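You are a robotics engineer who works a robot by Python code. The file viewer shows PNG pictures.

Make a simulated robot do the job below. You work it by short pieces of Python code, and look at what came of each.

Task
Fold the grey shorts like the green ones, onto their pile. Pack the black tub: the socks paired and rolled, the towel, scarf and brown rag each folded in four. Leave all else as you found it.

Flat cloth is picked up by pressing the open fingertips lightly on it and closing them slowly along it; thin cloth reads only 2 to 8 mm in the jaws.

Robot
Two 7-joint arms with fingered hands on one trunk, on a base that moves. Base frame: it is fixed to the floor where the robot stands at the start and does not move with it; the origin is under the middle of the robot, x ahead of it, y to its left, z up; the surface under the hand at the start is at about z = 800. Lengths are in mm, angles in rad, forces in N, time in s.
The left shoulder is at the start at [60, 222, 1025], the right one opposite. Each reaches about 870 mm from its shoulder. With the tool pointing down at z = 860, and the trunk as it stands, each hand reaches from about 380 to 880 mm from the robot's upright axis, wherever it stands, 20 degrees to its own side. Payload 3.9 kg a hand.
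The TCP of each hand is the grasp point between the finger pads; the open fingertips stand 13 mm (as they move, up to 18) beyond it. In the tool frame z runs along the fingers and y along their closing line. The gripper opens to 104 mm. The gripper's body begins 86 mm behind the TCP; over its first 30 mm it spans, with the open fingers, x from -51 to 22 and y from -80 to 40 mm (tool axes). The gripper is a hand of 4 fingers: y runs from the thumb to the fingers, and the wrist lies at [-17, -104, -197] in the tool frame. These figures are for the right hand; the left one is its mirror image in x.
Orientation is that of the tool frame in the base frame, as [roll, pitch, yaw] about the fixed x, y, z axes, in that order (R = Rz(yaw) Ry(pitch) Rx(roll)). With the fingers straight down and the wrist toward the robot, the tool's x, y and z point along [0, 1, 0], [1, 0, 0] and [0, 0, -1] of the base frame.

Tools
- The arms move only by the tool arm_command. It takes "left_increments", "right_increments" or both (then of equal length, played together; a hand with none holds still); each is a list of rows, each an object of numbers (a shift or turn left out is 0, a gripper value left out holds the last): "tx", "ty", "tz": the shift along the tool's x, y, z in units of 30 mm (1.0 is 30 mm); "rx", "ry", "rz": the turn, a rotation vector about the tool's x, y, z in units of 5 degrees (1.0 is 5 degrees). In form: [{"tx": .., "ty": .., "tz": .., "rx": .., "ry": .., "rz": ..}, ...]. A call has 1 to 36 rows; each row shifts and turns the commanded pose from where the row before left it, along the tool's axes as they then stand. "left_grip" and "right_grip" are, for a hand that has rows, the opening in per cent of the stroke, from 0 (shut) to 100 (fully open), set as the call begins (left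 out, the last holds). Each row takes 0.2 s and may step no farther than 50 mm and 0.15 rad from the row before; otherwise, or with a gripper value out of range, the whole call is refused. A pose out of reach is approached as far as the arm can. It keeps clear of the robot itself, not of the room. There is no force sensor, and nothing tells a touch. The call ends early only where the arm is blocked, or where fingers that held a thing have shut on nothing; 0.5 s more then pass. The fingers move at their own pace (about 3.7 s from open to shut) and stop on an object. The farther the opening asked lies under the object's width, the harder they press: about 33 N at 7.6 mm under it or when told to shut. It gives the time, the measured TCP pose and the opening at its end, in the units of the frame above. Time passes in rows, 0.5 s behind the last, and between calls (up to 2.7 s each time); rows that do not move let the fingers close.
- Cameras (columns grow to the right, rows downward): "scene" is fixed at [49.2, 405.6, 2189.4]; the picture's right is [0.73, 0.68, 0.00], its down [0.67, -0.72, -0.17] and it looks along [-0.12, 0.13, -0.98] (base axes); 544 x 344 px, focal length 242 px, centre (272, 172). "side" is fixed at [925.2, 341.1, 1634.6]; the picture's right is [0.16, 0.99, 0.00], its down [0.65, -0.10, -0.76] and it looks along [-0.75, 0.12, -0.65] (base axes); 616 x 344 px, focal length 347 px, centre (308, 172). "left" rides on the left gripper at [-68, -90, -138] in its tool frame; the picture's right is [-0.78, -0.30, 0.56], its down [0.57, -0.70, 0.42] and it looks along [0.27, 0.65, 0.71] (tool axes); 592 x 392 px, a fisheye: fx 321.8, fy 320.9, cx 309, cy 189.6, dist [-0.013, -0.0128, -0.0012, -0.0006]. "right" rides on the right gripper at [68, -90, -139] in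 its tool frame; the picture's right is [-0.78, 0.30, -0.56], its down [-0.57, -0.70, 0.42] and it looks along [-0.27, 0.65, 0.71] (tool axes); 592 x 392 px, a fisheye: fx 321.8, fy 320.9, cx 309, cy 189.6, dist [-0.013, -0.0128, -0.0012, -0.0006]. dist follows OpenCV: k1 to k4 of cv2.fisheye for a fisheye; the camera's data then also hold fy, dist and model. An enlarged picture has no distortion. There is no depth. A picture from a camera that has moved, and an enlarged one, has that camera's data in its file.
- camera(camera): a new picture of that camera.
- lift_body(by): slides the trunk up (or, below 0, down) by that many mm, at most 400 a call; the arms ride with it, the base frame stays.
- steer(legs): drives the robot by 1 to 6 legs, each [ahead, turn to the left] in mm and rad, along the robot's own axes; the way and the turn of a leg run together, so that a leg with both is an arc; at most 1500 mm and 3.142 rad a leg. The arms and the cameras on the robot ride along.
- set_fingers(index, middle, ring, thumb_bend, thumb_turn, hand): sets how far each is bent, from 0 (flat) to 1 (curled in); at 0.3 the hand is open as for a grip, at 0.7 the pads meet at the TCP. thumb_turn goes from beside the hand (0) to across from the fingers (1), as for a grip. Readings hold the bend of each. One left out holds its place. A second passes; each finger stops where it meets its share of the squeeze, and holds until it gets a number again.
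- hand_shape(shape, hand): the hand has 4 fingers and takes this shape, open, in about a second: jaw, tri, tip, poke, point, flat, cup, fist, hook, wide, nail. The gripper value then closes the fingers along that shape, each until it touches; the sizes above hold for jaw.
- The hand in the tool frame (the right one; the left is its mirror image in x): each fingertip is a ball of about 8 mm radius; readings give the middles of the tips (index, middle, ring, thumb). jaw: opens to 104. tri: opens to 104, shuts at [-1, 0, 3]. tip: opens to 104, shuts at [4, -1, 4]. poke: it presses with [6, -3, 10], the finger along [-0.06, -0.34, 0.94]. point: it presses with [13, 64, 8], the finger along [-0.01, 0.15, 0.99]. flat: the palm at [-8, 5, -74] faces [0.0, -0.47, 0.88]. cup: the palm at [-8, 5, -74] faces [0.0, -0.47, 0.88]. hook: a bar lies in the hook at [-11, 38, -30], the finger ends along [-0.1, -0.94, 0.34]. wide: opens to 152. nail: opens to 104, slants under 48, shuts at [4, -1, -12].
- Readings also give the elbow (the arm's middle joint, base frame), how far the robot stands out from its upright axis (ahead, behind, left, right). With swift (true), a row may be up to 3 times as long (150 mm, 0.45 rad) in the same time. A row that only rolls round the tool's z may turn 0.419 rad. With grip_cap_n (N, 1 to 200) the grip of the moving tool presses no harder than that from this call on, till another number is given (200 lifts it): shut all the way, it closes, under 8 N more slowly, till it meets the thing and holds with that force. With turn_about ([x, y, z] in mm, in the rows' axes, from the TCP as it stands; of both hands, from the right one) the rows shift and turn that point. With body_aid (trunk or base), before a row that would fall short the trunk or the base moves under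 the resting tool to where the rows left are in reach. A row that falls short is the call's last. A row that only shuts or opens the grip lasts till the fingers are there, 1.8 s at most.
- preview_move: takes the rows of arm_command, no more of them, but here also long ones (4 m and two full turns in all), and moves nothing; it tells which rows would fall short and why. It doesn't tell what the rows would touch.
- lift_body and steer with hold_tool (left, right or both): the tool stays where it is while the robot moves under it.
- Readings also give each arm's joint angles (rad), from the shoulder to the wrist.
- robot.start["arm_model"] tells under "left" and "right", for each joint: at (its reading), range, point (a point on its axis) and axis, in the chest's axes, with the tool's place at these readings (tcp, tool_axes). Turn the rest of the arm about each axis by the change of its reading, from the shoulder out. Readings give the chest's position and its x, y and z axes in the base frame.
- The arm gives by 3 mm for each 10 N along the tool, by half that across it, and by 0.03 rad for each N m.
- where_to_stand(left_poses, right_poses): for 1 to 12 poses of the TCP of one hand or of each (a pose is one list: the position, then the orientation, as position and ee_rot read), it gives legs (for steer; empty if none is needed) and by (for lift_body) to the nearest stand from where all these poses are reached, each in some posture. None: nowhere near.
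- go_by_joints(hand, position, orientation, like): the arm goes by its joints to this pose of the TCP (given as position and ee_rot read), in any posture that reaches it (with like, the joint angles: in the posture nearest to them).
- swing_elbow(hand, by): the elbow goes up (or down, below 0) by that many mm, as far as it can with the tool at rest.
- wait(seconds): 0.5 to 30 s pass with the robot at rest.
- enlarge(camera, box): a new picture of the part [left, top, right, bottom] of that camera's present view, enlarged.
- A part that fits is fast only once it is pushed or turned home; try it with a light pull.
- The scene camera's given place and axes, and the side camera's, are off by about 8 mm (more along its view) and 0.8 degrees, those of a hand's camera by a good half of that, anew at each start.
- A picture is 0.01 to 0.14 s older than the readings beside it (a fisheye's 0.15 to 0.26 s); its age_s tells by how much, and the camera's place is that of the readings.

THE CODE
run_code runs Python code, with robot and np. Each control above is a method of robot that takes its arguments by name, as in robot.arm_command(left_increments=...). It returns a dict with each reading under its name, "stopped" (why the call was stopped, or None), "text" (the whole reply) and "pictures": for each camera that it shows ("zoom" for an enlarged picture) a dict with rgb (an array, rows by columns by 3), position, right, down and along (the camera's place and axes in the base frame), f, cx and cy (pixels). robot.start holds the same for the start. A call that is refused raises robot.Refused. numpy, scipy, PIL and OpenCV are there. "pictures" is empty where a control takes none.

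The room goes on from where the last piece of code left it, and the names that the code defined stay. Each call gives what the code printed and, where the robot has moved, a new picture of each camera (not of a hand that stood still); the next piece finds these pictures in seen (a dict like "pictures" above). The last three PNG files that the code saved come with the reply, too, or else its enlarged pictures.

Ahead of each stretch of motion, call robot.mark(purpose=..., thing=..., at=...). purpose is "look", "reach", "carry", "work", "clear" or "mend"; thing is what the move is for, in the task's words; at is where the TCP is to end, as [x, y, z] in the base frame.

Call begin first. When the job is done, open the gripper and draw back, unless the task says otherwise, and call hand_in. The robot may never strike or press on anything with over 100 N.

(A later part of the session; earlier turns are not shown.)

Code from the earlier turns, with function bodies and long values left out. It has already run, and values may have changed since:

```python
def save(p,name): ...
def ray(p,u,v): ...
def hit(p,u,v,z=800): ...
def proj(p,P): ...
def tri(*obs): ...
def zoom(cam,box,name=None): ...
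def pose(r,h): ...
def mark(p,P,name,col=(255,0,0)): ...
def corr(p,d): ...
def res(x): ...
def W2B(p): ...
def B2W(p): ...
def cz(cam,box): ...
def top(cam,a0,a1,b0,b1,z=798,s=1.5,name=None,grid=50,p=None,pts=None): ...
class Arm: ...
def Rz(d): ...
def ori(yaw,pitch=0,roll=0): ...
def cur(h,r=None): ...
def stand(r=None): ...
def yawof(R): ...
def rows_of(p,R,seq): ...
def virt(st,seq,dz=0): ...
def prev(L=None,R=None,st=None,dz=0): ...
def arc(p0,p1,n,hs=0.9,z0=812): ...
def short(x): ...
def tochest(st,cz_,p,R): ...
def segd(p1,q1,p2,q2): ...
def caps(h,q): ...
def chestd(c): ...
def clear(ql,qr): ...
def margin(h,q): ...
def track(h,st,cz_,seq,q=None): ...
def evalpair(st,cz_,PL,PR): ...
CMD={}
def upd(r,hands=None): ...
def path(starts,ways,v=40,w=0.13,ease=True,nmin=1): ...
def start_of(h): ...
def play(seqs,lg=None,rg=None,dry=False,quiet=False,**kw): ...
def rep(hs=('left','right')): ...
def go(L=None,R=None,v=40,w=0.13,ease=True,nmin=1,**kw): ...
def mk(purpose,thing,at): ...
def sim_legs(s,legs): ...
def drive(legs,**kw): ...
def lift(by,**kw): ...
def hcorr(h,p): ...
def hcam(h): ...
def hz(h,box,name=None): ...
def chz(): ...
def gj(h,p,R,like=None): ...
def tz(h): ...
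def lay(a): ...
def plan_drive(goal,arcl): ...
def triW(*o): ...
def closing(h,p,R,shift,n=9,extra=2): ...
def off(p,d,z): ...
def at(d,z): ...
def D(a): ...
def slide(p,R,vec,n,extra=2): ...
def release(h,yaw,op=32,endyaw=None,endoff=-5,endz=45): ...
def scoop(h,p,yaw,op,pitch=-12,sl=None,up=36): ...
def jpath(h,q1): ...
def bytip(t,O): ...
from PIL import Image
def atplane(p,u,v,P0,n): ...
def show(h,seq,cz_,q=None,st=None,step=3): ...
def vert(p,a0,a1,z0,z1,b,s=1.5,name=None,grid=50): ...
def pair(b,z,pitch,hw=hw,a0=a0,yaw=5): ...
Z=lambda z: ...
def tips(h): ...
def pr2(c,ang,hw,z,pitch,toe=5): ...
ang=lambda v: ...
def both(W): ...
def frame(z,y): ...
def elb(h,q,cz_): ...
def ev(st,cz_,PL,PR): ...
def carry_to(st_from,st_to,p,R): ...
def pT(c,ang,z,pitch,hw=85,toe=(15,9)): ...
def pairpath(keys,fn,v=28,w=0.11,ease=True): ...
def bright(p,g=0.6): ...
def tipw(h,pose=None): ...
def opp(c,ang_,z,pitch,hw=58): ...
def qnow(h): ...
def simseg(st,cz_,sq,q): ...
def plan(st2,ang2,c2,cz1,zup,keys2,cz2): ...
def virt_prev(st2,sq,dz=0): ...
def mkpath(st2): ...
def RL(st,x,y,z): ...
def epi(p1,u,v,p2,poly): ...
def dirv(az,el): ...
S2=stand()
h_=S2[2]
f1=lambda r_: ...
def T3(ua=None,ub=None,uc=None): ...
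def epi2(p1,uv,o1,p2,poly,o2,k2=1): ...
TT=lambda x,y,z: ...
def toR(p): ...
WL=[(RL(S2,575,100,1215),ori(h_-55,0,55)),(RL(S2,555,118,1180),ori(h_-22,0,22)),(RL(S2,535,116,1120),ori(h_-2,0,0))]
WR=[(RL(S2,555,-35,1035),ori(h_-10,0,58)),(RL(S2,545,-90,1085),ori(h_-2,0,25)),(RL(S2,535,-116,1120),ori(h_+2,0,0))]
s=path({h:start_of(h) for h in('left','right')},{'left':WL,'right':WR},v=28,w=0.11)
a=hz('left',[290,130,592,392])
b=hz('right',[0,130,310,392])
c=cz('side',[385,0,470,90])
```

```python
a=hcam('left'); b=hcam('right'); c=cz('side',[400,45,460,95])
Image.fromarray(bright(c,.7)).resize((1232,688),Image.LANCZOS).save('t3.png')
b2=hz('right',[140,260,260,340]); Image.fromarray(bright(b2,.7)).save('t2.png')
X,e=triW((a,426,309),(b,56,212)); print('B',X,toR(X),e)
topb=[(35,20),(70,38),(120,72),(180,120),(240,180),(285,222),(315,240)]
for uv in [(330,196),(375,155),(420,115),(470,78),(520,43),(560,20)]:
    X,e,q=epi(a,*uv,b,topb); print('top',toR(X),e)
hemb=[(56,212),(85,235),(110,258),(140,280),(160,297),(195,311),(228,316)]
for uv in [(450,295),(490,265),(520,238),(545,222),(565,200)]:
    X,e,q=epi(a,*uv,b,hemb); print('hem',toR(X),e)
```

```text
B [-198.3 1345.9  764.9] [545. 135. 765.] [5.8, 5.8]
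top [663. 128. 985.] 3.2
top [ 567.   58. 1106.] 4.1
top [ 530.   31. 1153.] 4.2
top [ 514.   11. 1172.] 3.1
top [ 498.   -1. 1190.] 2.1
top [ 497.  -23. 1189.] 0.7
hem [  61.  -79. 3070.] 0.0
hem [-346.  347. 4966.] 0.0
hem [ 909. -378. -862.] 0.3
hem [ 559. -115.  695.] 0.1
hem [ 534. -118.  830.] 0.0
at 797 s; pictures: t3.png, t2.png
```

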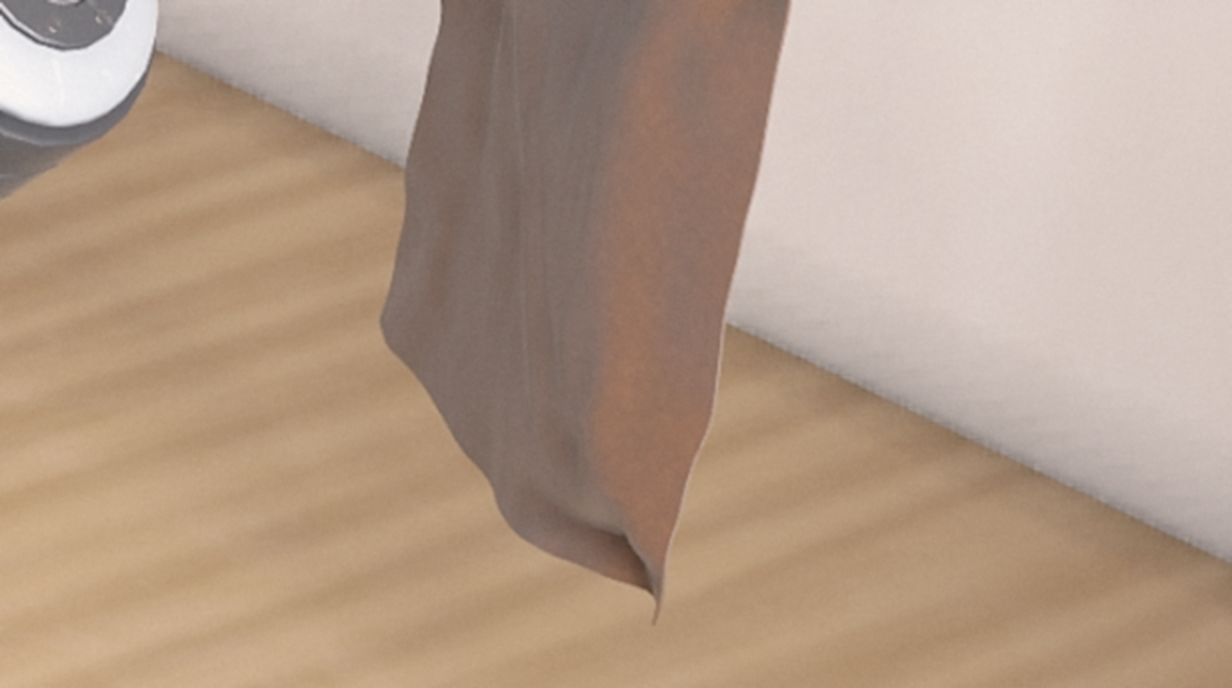

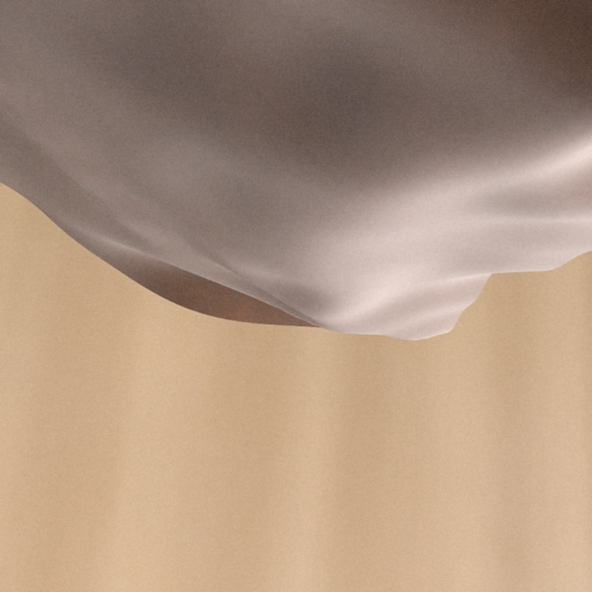

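```python
for nm,o in [('B',((c,382/2,328/2),(a,426,309))),('B',((c,382/2,328/2),(b,56,212))),('A',((c,655/2,625/2),(b2,420,340))),('A',((c,655/2,625/2),(b2,335,330))),('hem',((c,515/2,535/2),(b2,180,305)))]:
    X,e=triW(*o); print(nm,toR(X),e)
hemc=np.array([(382,328),(420,380),(460,440),(492,480),(500,515),(530,542),(590,570),(650,592),(655,625)])/2
for uv in [(85,235),(110,258),(140,280),(160,297),(180,308)]:
    X,e,q=epi(b,*uv,c,hemc); print('hem',toR(X),e)
c3=cz('side',[410,5,460,45]); Image.fromarray(bright(c3,.7)).resize((1232,688),Image.LANCZOS).save('t3.png')
```

```text
B [529. 122. 855.] [2.4, 2.4]
B [518.  97. 867.] [0.5, 0.5]
A [ 538. -150.  875.] [1.9, 1.9]
A [ 539. -131.  864.] [9.4, 9.4]
hem [513. -85. 875.] [0.4, 0.4]
hem [522.  48. 863.] 0.0
hem [519.   5. 868.] 0.1
hem [520. -40. 866.] 0.0
hem [516. -72. 871.] 0.0
hem [518. -99. 877.] 0.1
at 797 s; pictures: t3.png
```

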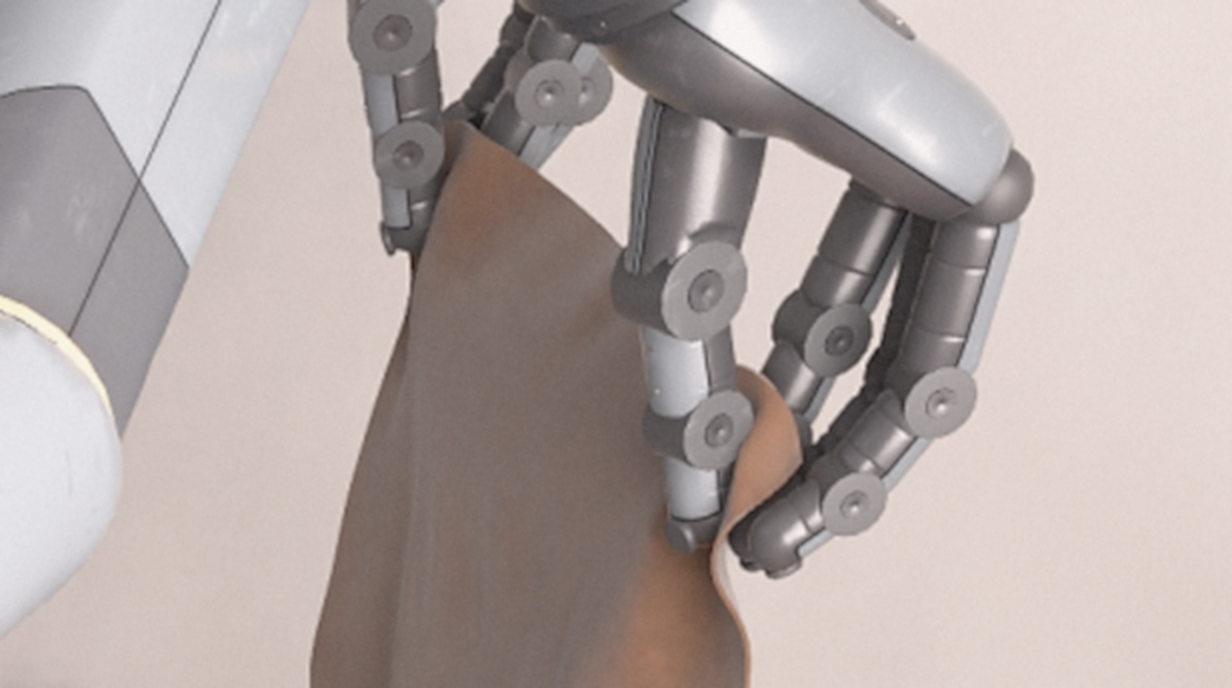

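```python
def pRag(c,a_,z,pitch,hw=117.5):
    "c=(x,y) in the robot's frame"
    u=Rz(a_)@np.array([0,1.,0]); C_=np.array([c[0],c[1],0.])
    return (RL(S2,*(C_+hw*u)[:2],z),ori(h_+a_-2,pitch)),(RL(S2,*(C_-hw*u)[:2],z),ori(h_+a_+2,pitch))
KS=[(535,0,0,1065,0),(510,-15,0,1052,0),(548,-15,0,1044,-5),(600,-15,0,995,-10),(645,-15,0,915,-8),(625,-15,0,903,10),(572,-15,0,872,30),(545,-15,0,838,42)]
sS=pairpath(KS,pRag,v=20,w=0.1); print(len(sS['left']))
print(simseg(S2,chz()-55,sS,(qnow('left'),qnow('right')))[1])
x=virt_prev(stand(),sS,dz=-55)
```

```text
22
e 0 m 0.20 0.23 clr 44 qL [ 0.1  0.5 -0.9  1.4 -1.5 -0.7  2.2] qR [ 0.1  0.6 -0.9  1.4 -1.5 -0.7  2.2]
22 rows: every row is in reach
at 797 s; pictures: scene, side
```

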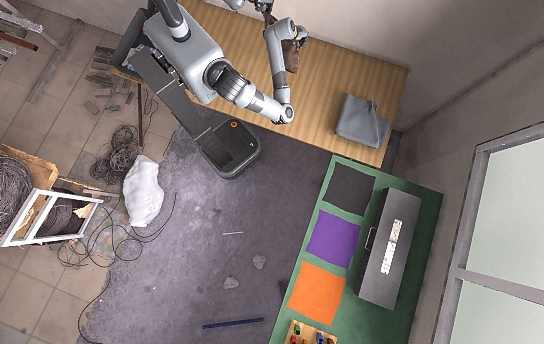

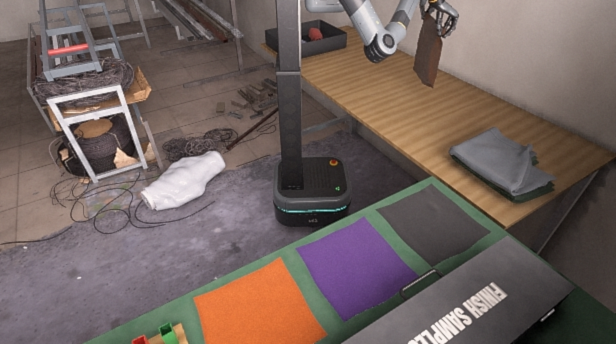

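```python
mk('work','brown rag',RL(S2,645,-15,915))
lift(-55)
sA=pairpath(KS[:5],pRag,v=20,w=0.1)
r=play(sA)
top('side',-330,150,1130,1500,z=801,s=2,name='t3.png');
a=hcam('left'); b=hcam('right')
i1=top('left',-330,150,1130,1500,z=801,s=1.6,p=a,name='t1.png'); i2=top('right',-330,150,1130,1500,z=801,s=1.6,p=b,name='t2.png')
```

```text
chest [-618.5, 613.2, 1323.6] None
left t 801.4 at [-120.9 1418.2  915. ] yaw 59 err [ 0.1  0.6 -0. ] w 0.0 q [ 1.1  0.7 -1.5  1.5  0.8 -0.9  1.3] elb [-490. 1261. 1243.]
right t 801.4 at [  85.4 1303.6  913.9] yaw 63 err [ 0.8 -0.3 -1.1] w 0.0 q [ 0.6  0.5 -0.7  1.4  0.4 -1.2  0.7] elb [  58.  878. 1115.]
at 802 s; pictures: scene, right, left, side, t3.png, t1.png, t2.png
```

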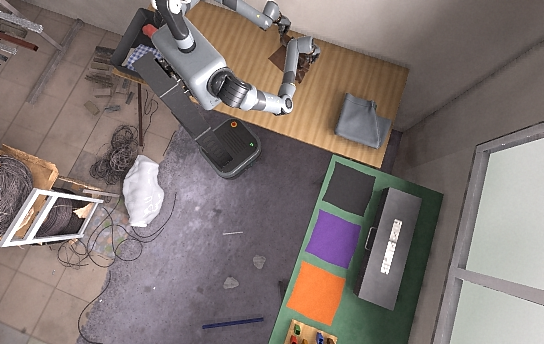

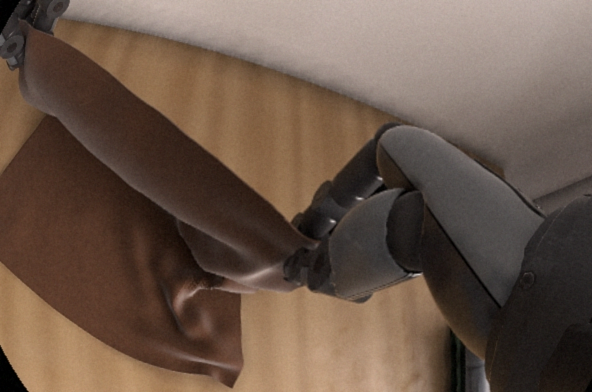

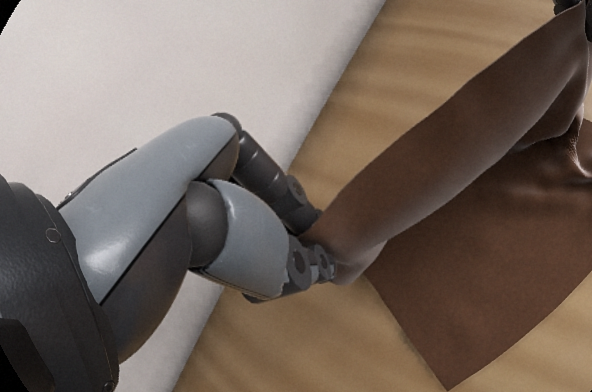

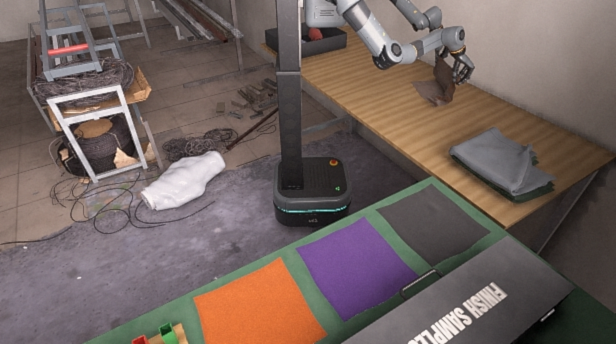

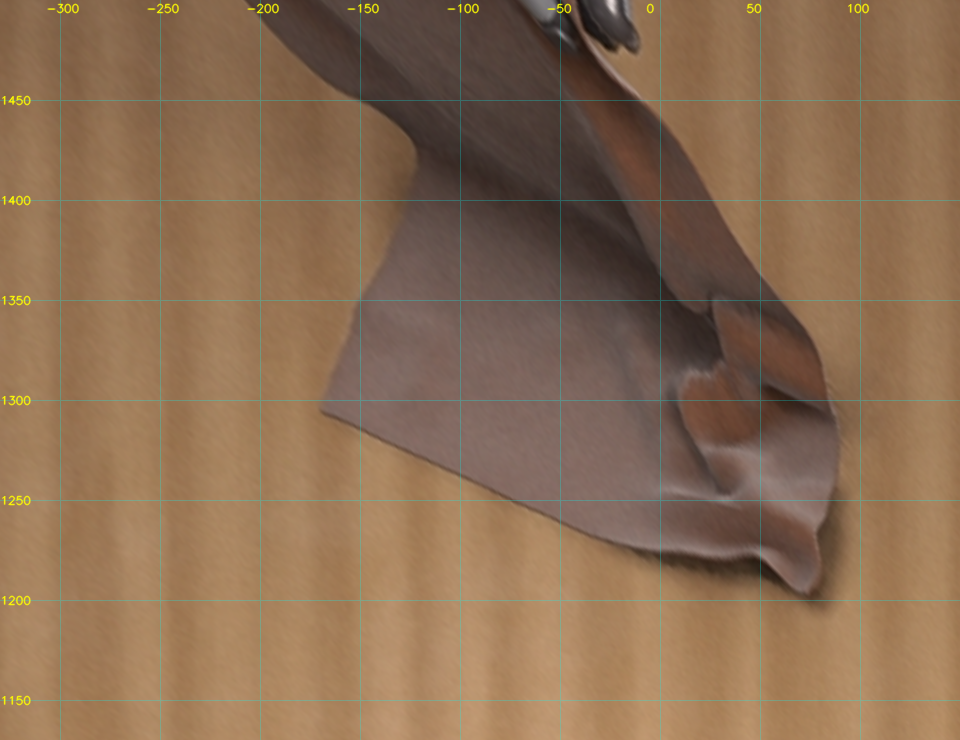

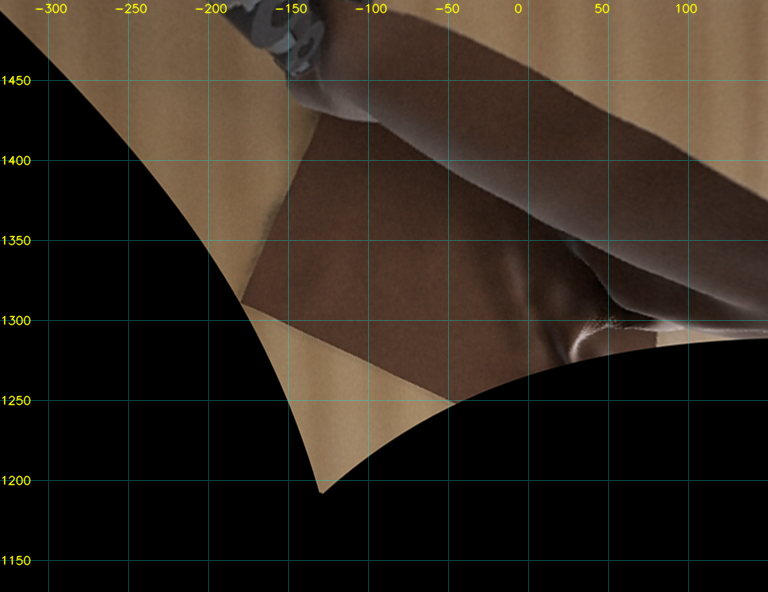

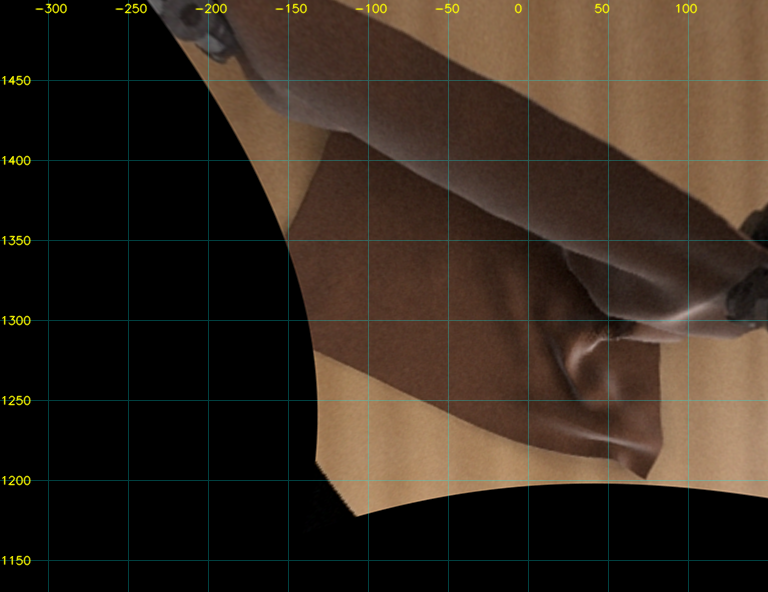

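```python
c=cz('side',[405,45,475,112]); Image.fromarray(bright(c,.7)).resize((1232,688),Image.LANCZOS).save('t3.png')
b=hz('right',[120,190,320,392]); Image.fromarray(bright(b,.6)).save('t2.png')
a=hz('left',[480,60,592,240]); Image.fromarray(bright(a,.6)).save('t1.png')
```

```text
at 802 s; pictures: t3.png, t2.png, t1.png
```

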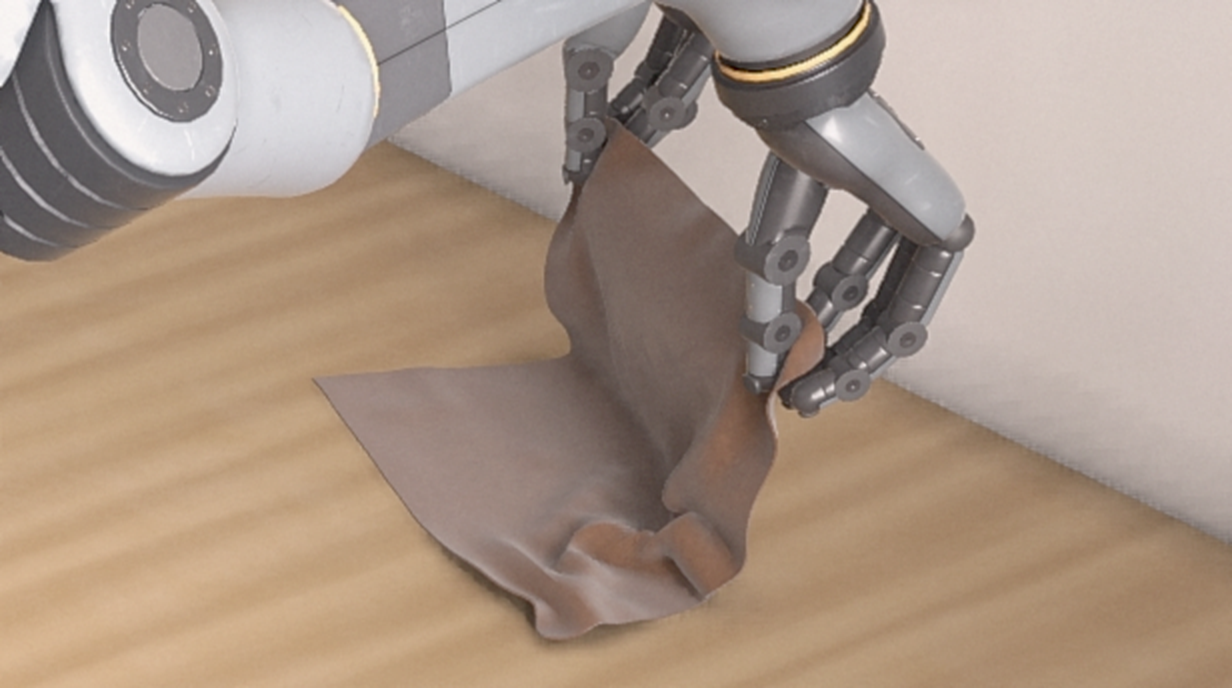

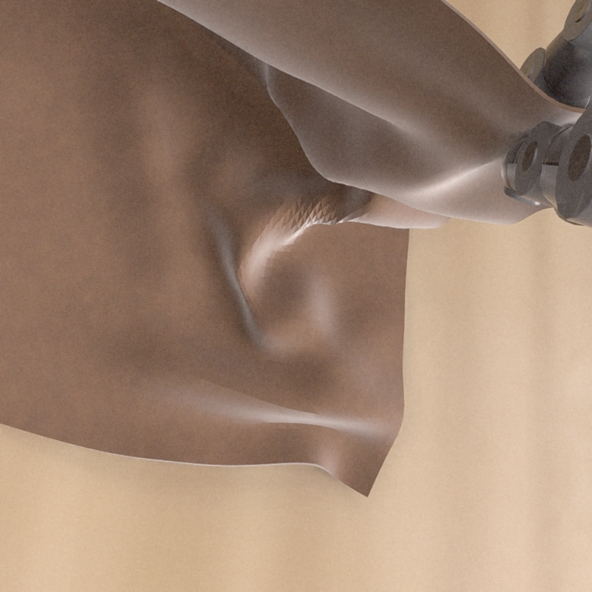

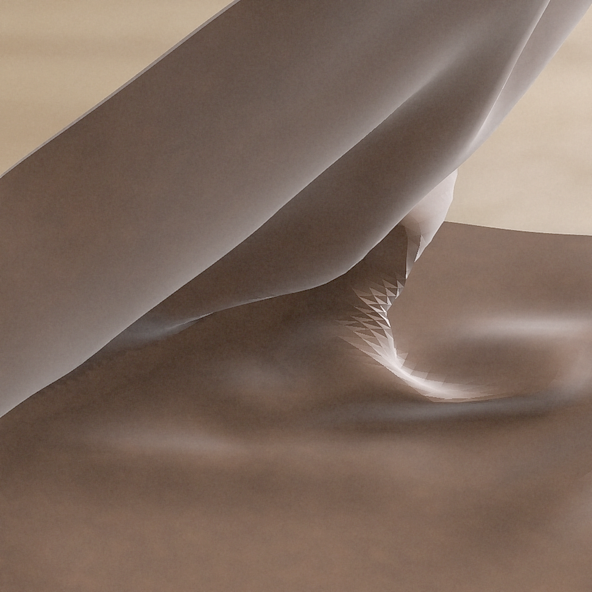

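```python
mk('mend','brown rag',RL(S2,640,-22,985))
sB=pairpath([KS[4],(650,-20,4,950,-8),(640,-24,6,990,-8)],lambda c,a_,z,p:pRag(c,a_,z,p,hw=118.5),v=14,w=0.1)
r=play(sB)
c=cz('side',[405,35,475,112]); Image.fromarray(bright(c,.7)).resize((1232,688),Image.LANCZOS).save('t3.png')
top('right',-250,150,1130,1450,z=801,s=1.8,p=hcam('right'),name='t2.png');
```

```text
left t 803.5 at [-121.5 1398.5  989.9] yaw 65 err [ 0.4  0.3 -0.1] w 0.0 q [ 1.1  0.8 -1.4  1.7  0.8 -1.1  1.4] elb [-506. 1268. 1272.]
right t 803.5 at [  97.  1305.3  989.2] yaw 69 err [ 0.6 -0.5 -0.8] w 0.0 q [ 0.7  0.5 -0.6  1.6  0.5 -1.3  0.6] elb [  82.  882. 1140.]
at 804 s; pictures: scene, right, left, side, t3.png, t2.png
```

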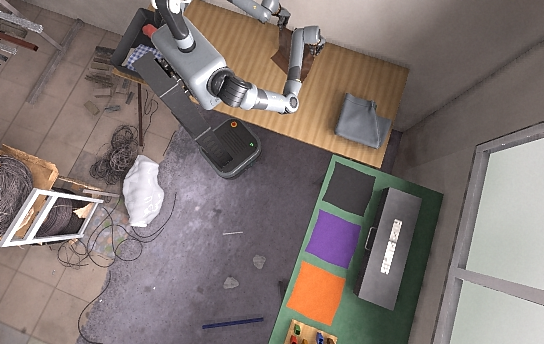

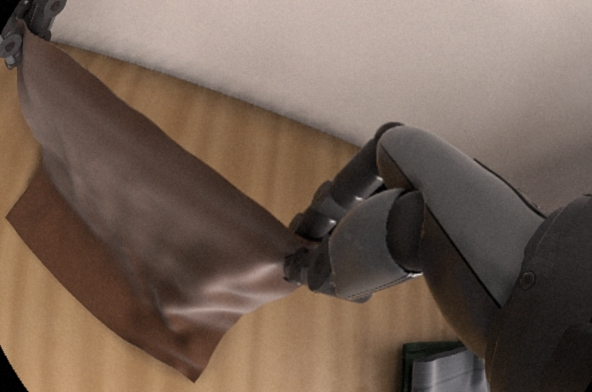

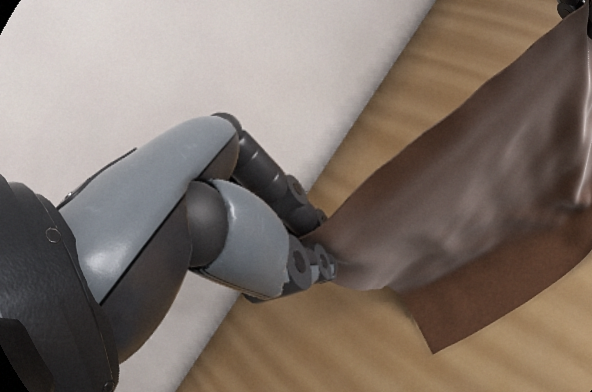

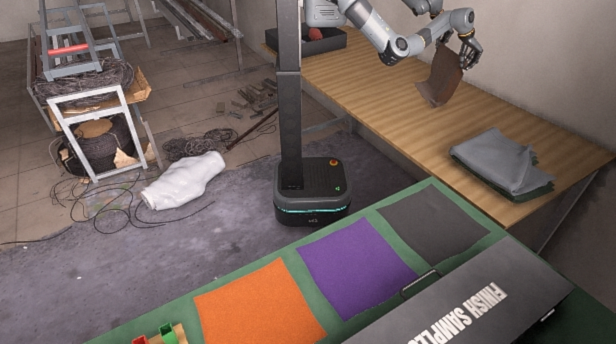

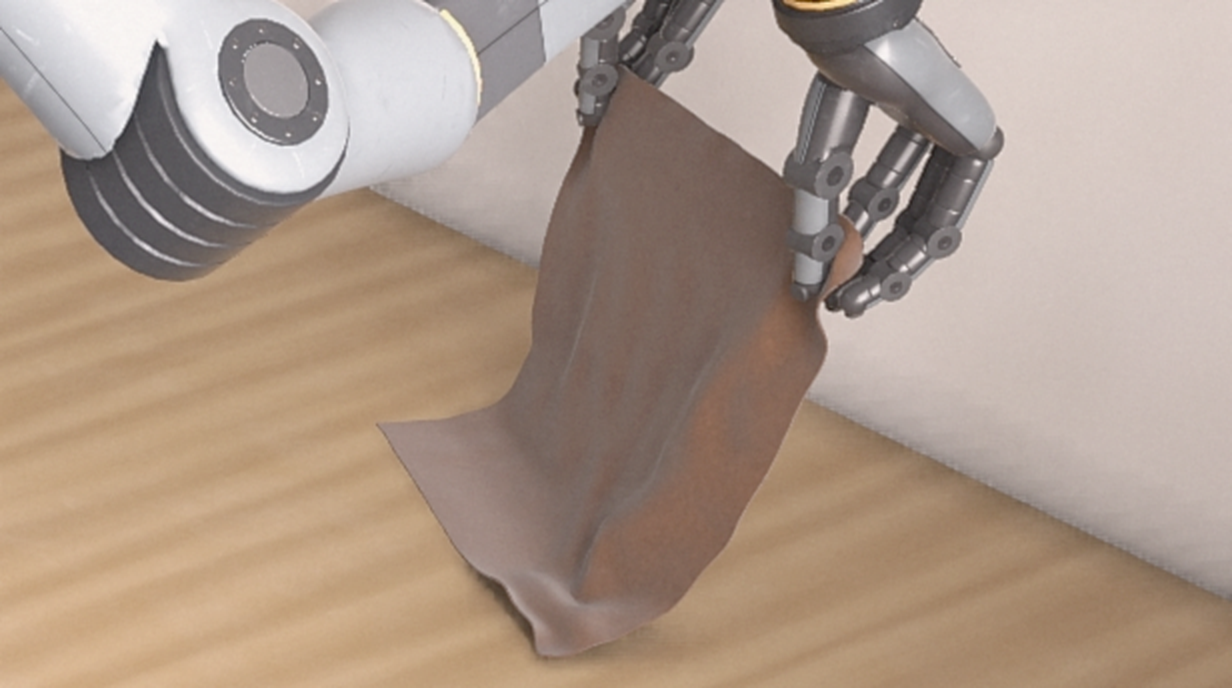

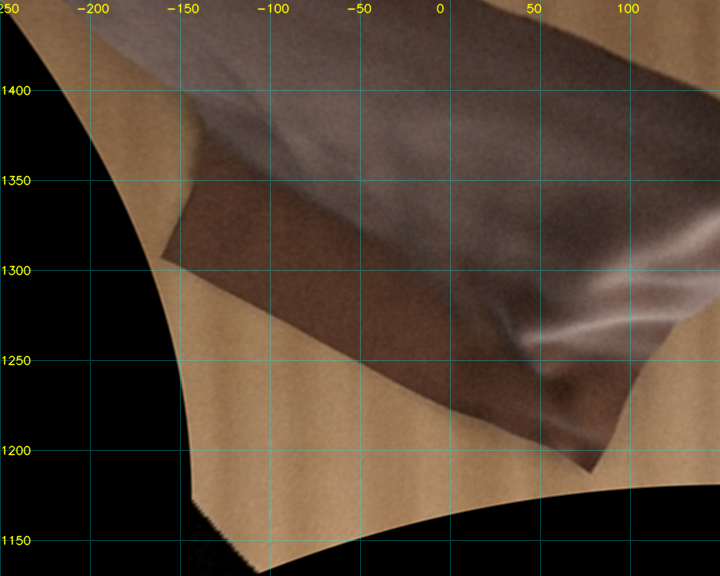

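```python
def pRag2(c,a_,z,pitch,toe=None):
    L,R=pRag(c,a_,z,pitch,hw=118.5)
    k=np.clip((990-z)/50,0,1) if toe is None else toe
    return (L[0],Rz(4*k)@L[1]),(R[0],Rz(-14*k)@R[1])
mk('work','brown rag',RL(S2,692,-30,912))
sB=pairpath([(640,-24,6,990,-8),(672,-28,4,958,-12),(692,-30,3,912,-12)],pRag2,v=14,w=0.1)
x=play(sB,dry=True)
if x.get('every row is in reach') is not None: r=play(sB)
c=cz('side',[405,45,485,115]); Image.fromarray(bright(c,.7)).resize((1232,688),Image.LANCZOS).save('t3.png')
top('right',-250,180,1130,1450,z=801,s=1.8,p=hcam('right'),name='t2.png');
```

```text
9 rows: every row is in reach
left t 806.2 at [ -88.5 1447.1  911.2] yaw 66 err [ 0.4  0.7 -0.8] w 0.0 q [ 1.1  0.5 -1.4  1.2  0.9 -1.   1.2] elb [-430. 1251. 1236.]
right t 806.2 at [ 125.2 1341.6  911.6] yaw 52 err [ 1.  -1.2 -0.4] w 0.0 q [ 0.8  0.4 -0.7  1.1  0.4 -1.2  0.8] elb [  46.  937. 1147.]
at 806 s; pictures: scene, right, left, side, t3.png, t2.png
```

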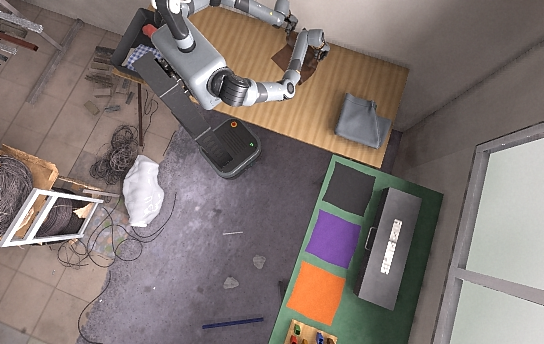

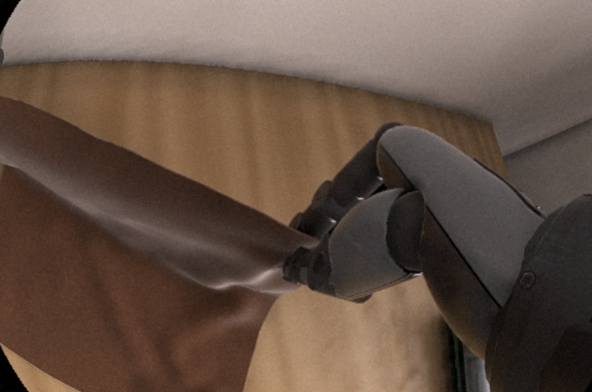

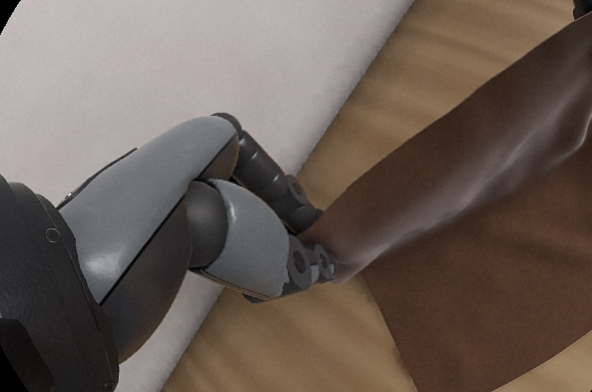

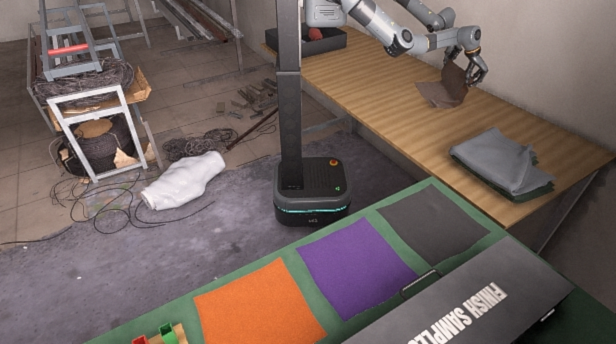

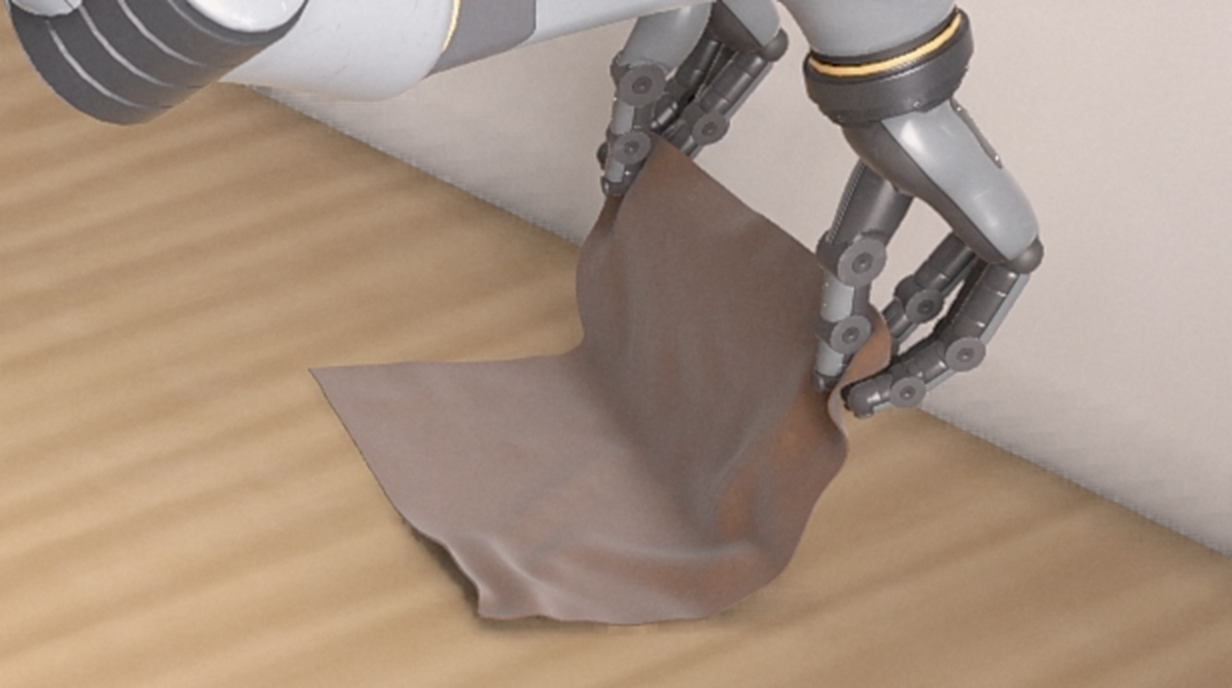

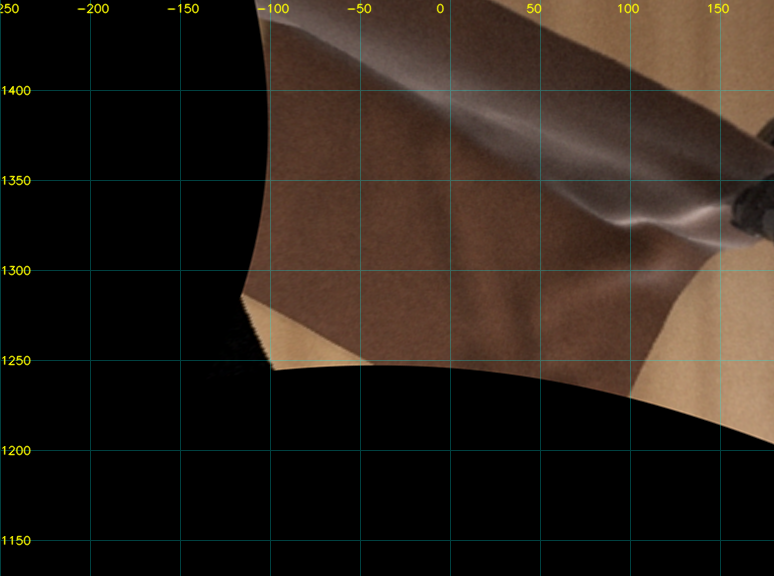

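```python
top('side',-250,180,1130,1450,z=801,s=2.2,name='t1.png',grid=25);
a=hz('left',[380,250,592,392]); top('left',-250,180,1130,1450,z=801,s=2.2,p=a,name='t2.png',grid=25);
b=hz('right',[0,270,290,392]); top('right',-250,180,1130,1450,z=801,s=2.2,p=b,name='t3.png',grid=25);
```

```text
at 806 s; pictures: t1.png, t2.png, t3.png
```

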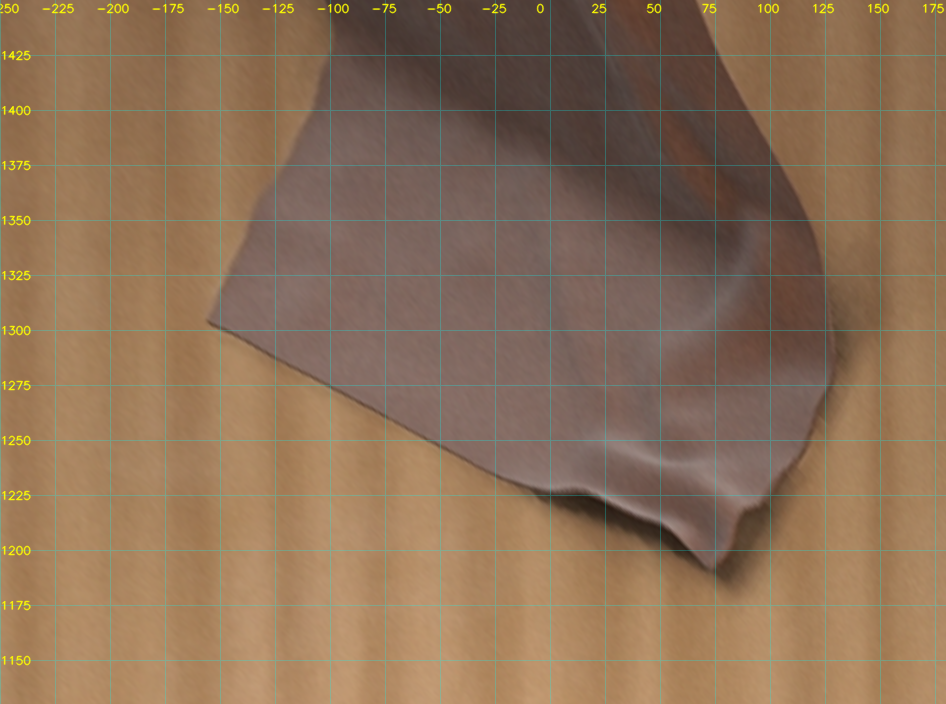

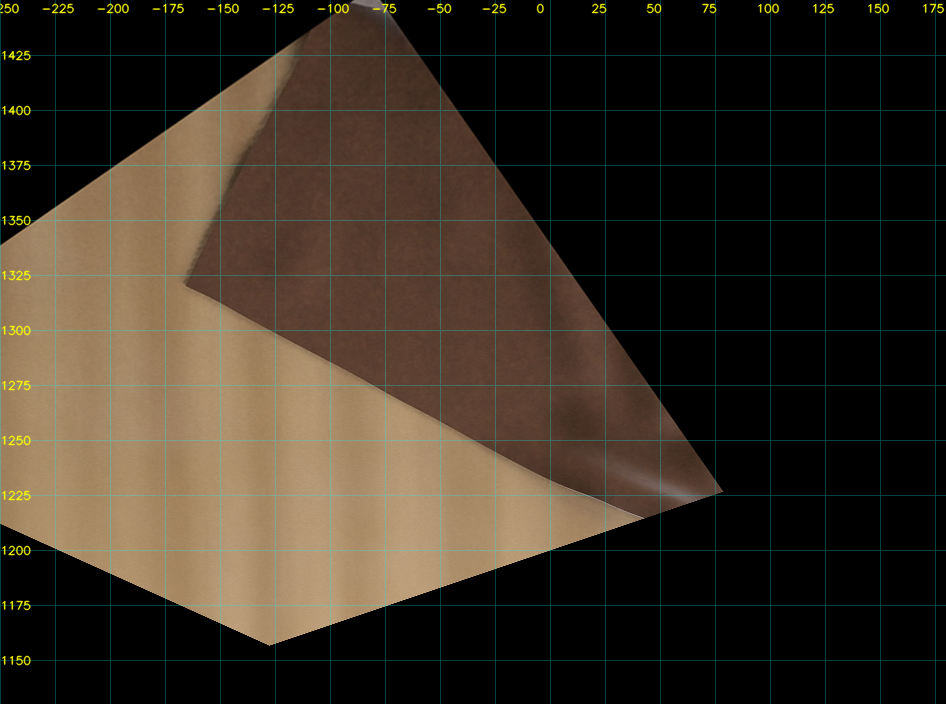

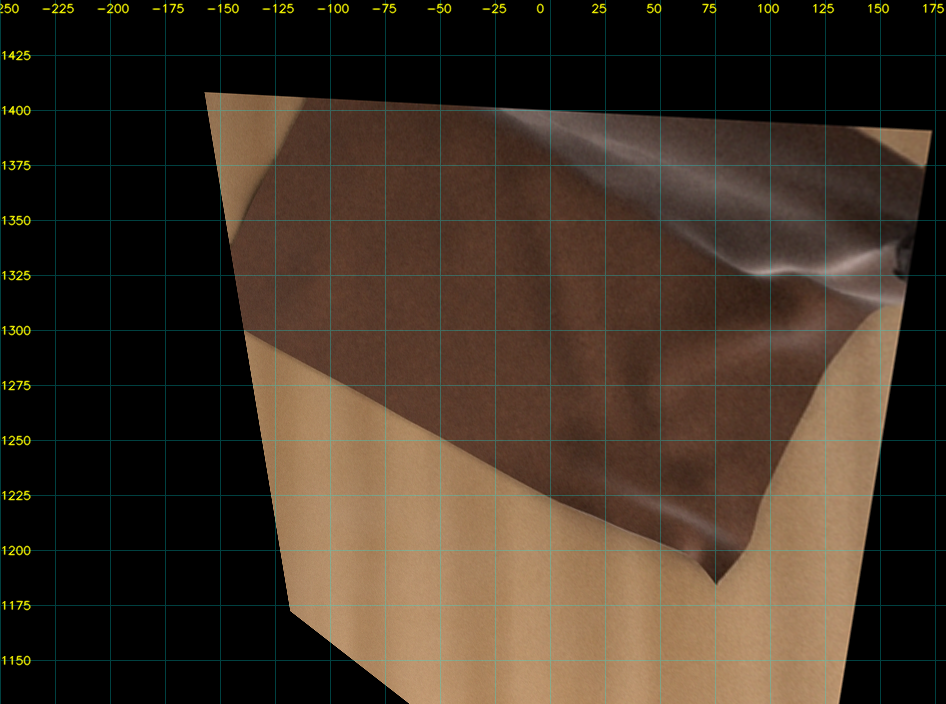

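```python
mk('work','brown rag',RL(S2,573,-39,834))
fC=lambda c,a_,z,p:pRag2(c,a_,z,p,toe=1-0.6*np.clip((p+12)/54,0,1))
sC=pairpath([(692,-30,3,912,-12),(672,-33,2,914,5),(615,-38,1,880,28),(573,-39,0,834,42)],fC,v=16,w=0.1)
x=play(sC,dry=True)
if x.get('every row is in reach') is not None: r=play(sC)
c=cz('side',[400,60,480,125]); Image.fromarray(bright(c,.7)).resize((1232,688),Image.LANCZOS).save('t3.png')
top('left',-250,180,1130,1480,z=803,s=1.8,p=hcam('left'),name='t1.png');
top('right',-250,180,1130,1480,z=803,s=1.8,p=hcam('right'),name='t2.png');
```

```text
13 rows: every row is in reach
left t 809.5 at [-134.4 1344.   833.1] yaw 61 err [ 1.3  0.6 -0.9] w 0.0 q [ 0.7  0.6 -1.7  1.3 -0.8 -1.2  2.4] elb [-516. 1190. 1127.]
right t 809.5 at [  72.3 1228.3  833.1] yaw 57 err [ 0.6 -0.4 -0.9] w 0.0 q [ 0.1  0.5 -0.8  1.3 -1.4 -0.7  2.2] elb [  20.  742. 1064.]
at 810 s; pictures: scene, right, left, side, t3.png, t1.png, t2.png
```

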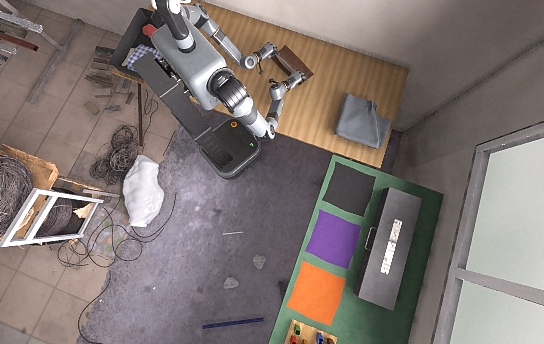

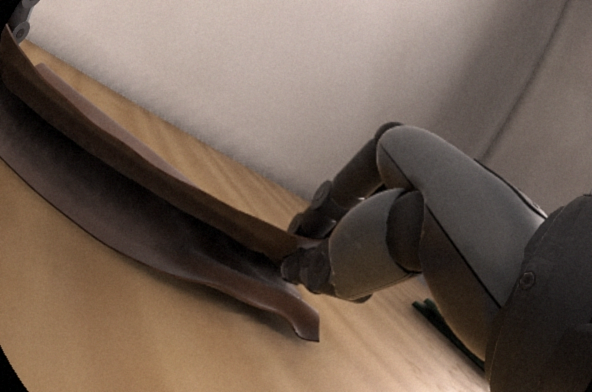

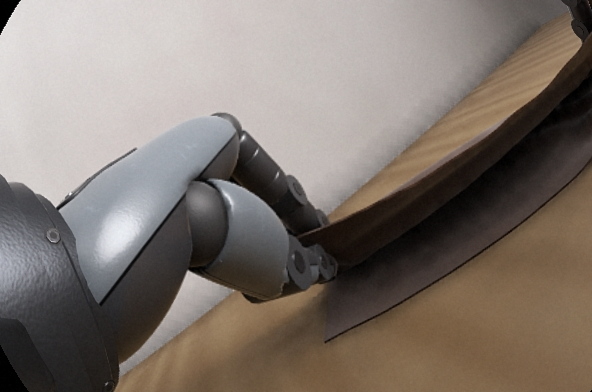

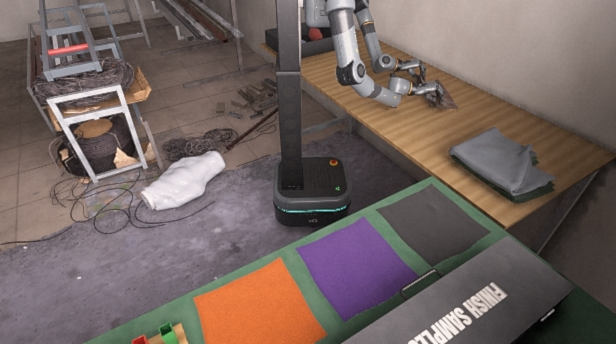

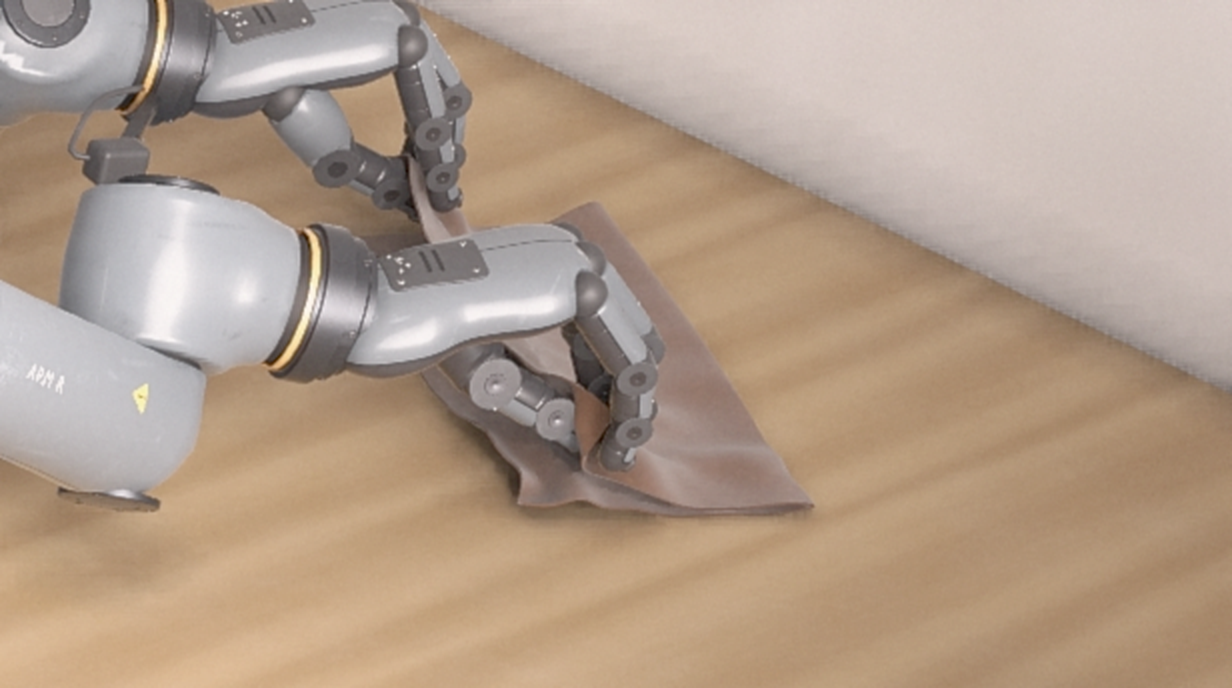

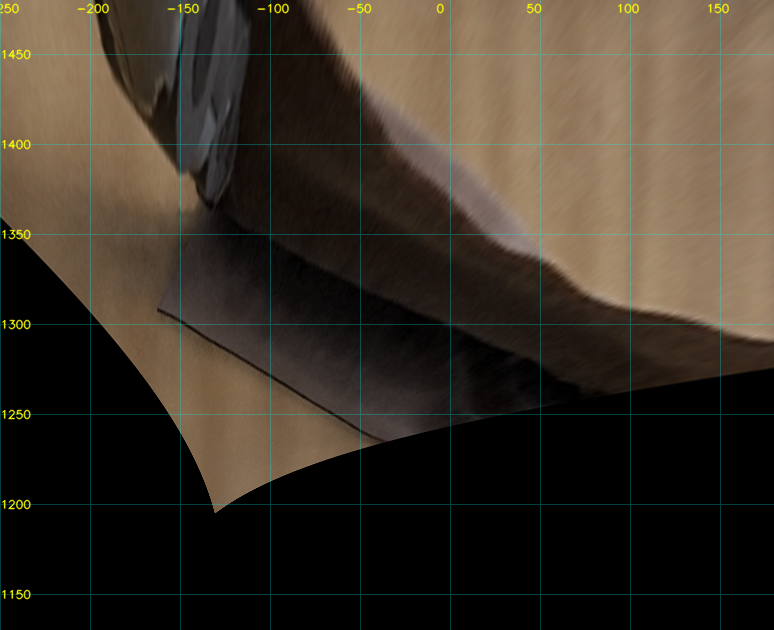

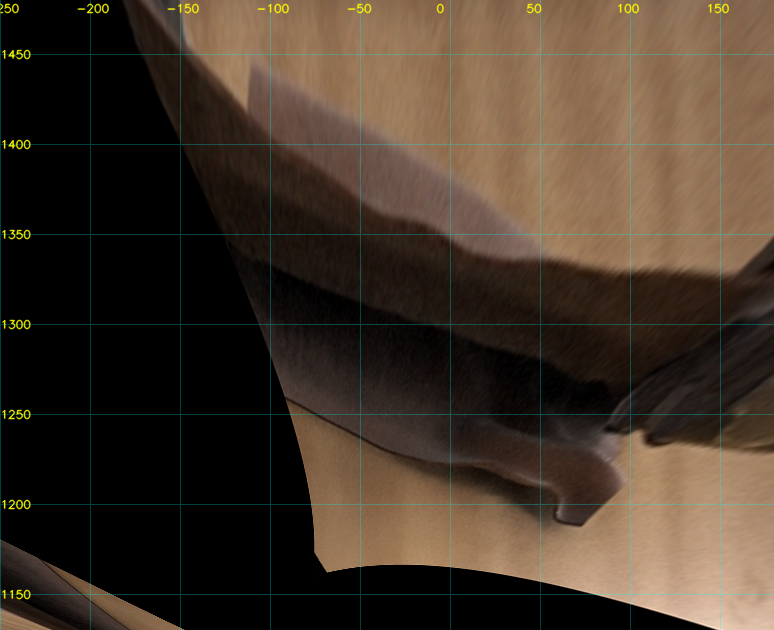

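```python
for nm,uv in [('fold L',(595,203)),('fold R',(813,507)),('A',(517,505))]:
    print(nm,toR(B2W(hit(c,uv[0]/2,uv[1]/2,802))))
print('B (earlier, side)',toR([-156,1304,801]),'A',toR([74,1191,801]))
a=hcam('left'); b=hcam('right')
print('B now',toR(B2W(hit(a,326,342,801))),'A now',toR(B2W(hit(b,319,341,803))))
print('top corner R',toR(triW((c,577/2,383/2),(b,325,241))[0]))
print(toR(cur('left')[0]),toR(cur('right')[0]))
```

```text
fold L [666. 108. 802.]
fold R [ 667. -186.  802.]
A [ 538. -179.  802.]
B (earlier, side) [529.  78. 801.] A [ 541. -178.  801.]
B now [532.  87. 801.] A now [ 538. -179.  803.]
top corner R [ 562. -154.  847.]
[574.  79. 833.] [ 573. -158.  833.]
at 810 s; pictures: none, as the robot has not moved
```

```python
mk('clear','brown rag',RL(S2,515,-39,890))
r=play({h:[CMD[h]]*4 for h in('left','right')},lg=20,rg=20)
sD=pairpath([(573,-39,0,834,42),(535,-39,0,838,42),(515,-39,0,865,36),(515,-39,0,925,15)],lambda c,a_,z,p:pRag2(c,a_,z,p,toe=0.4),v=16,w=0.11)
x=play(sD,dry=True)
if x.get('every row is in reach') is not None: r=play(sD)
c=cz('side',[400,60,480,125]); Image.fromarray(bright(c,.7)).resize((1232,688),Image.LANCZOS).save('t3.png')
top('left',-250,180,1130,1480,z=803,s=1.8,p=hcam('left'),name='t1.png');
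top('right',-250,180,1130,1480,z=803,s=1.8,p=hcam('right'),name='t2.png');
```

```text
left t 811.4 at [-134.9 1344.7  833.3] yaw 61 err [ 0.8  1.2 -0.7] w 22.2 q [ 0.7  0.6 -1.7  1.3 -0.8 -1.2  2.4] elb [-516. 1190. 1127.]
right t 811.4 at [  72.3 1228.4  833. ] yaw 57 err [ 0.7 -0.3 -1. ] w 20.3 q [ 0.1  0.5 -0.8  1.3 -1.4 -0.7  2.2] elb [  20.  742. 1064.]
10 rows: every row is in reach
left t 813.9 at [-163.4 1293.6  924.2] yaw 61 err [ 0.4  0.9 -0.8] w 22.2 q [ 0.8  0.9 -1.5  2.  -0.2 -1.2  1.8] elb [-577. 1227. 1195.]
right t 813.9 at [  43.8 1177.1  923.5] yaw 57 err [ 0.3 -0.9 -1.5] w 20.3 q [ 0.   0.7 -0.8  2.  -0.3 -1.   1.2] elb [  42.  700. 1082.]
at 814 s; pictures: scene, right, left, side, t3.png, t1.png, t2.png
```

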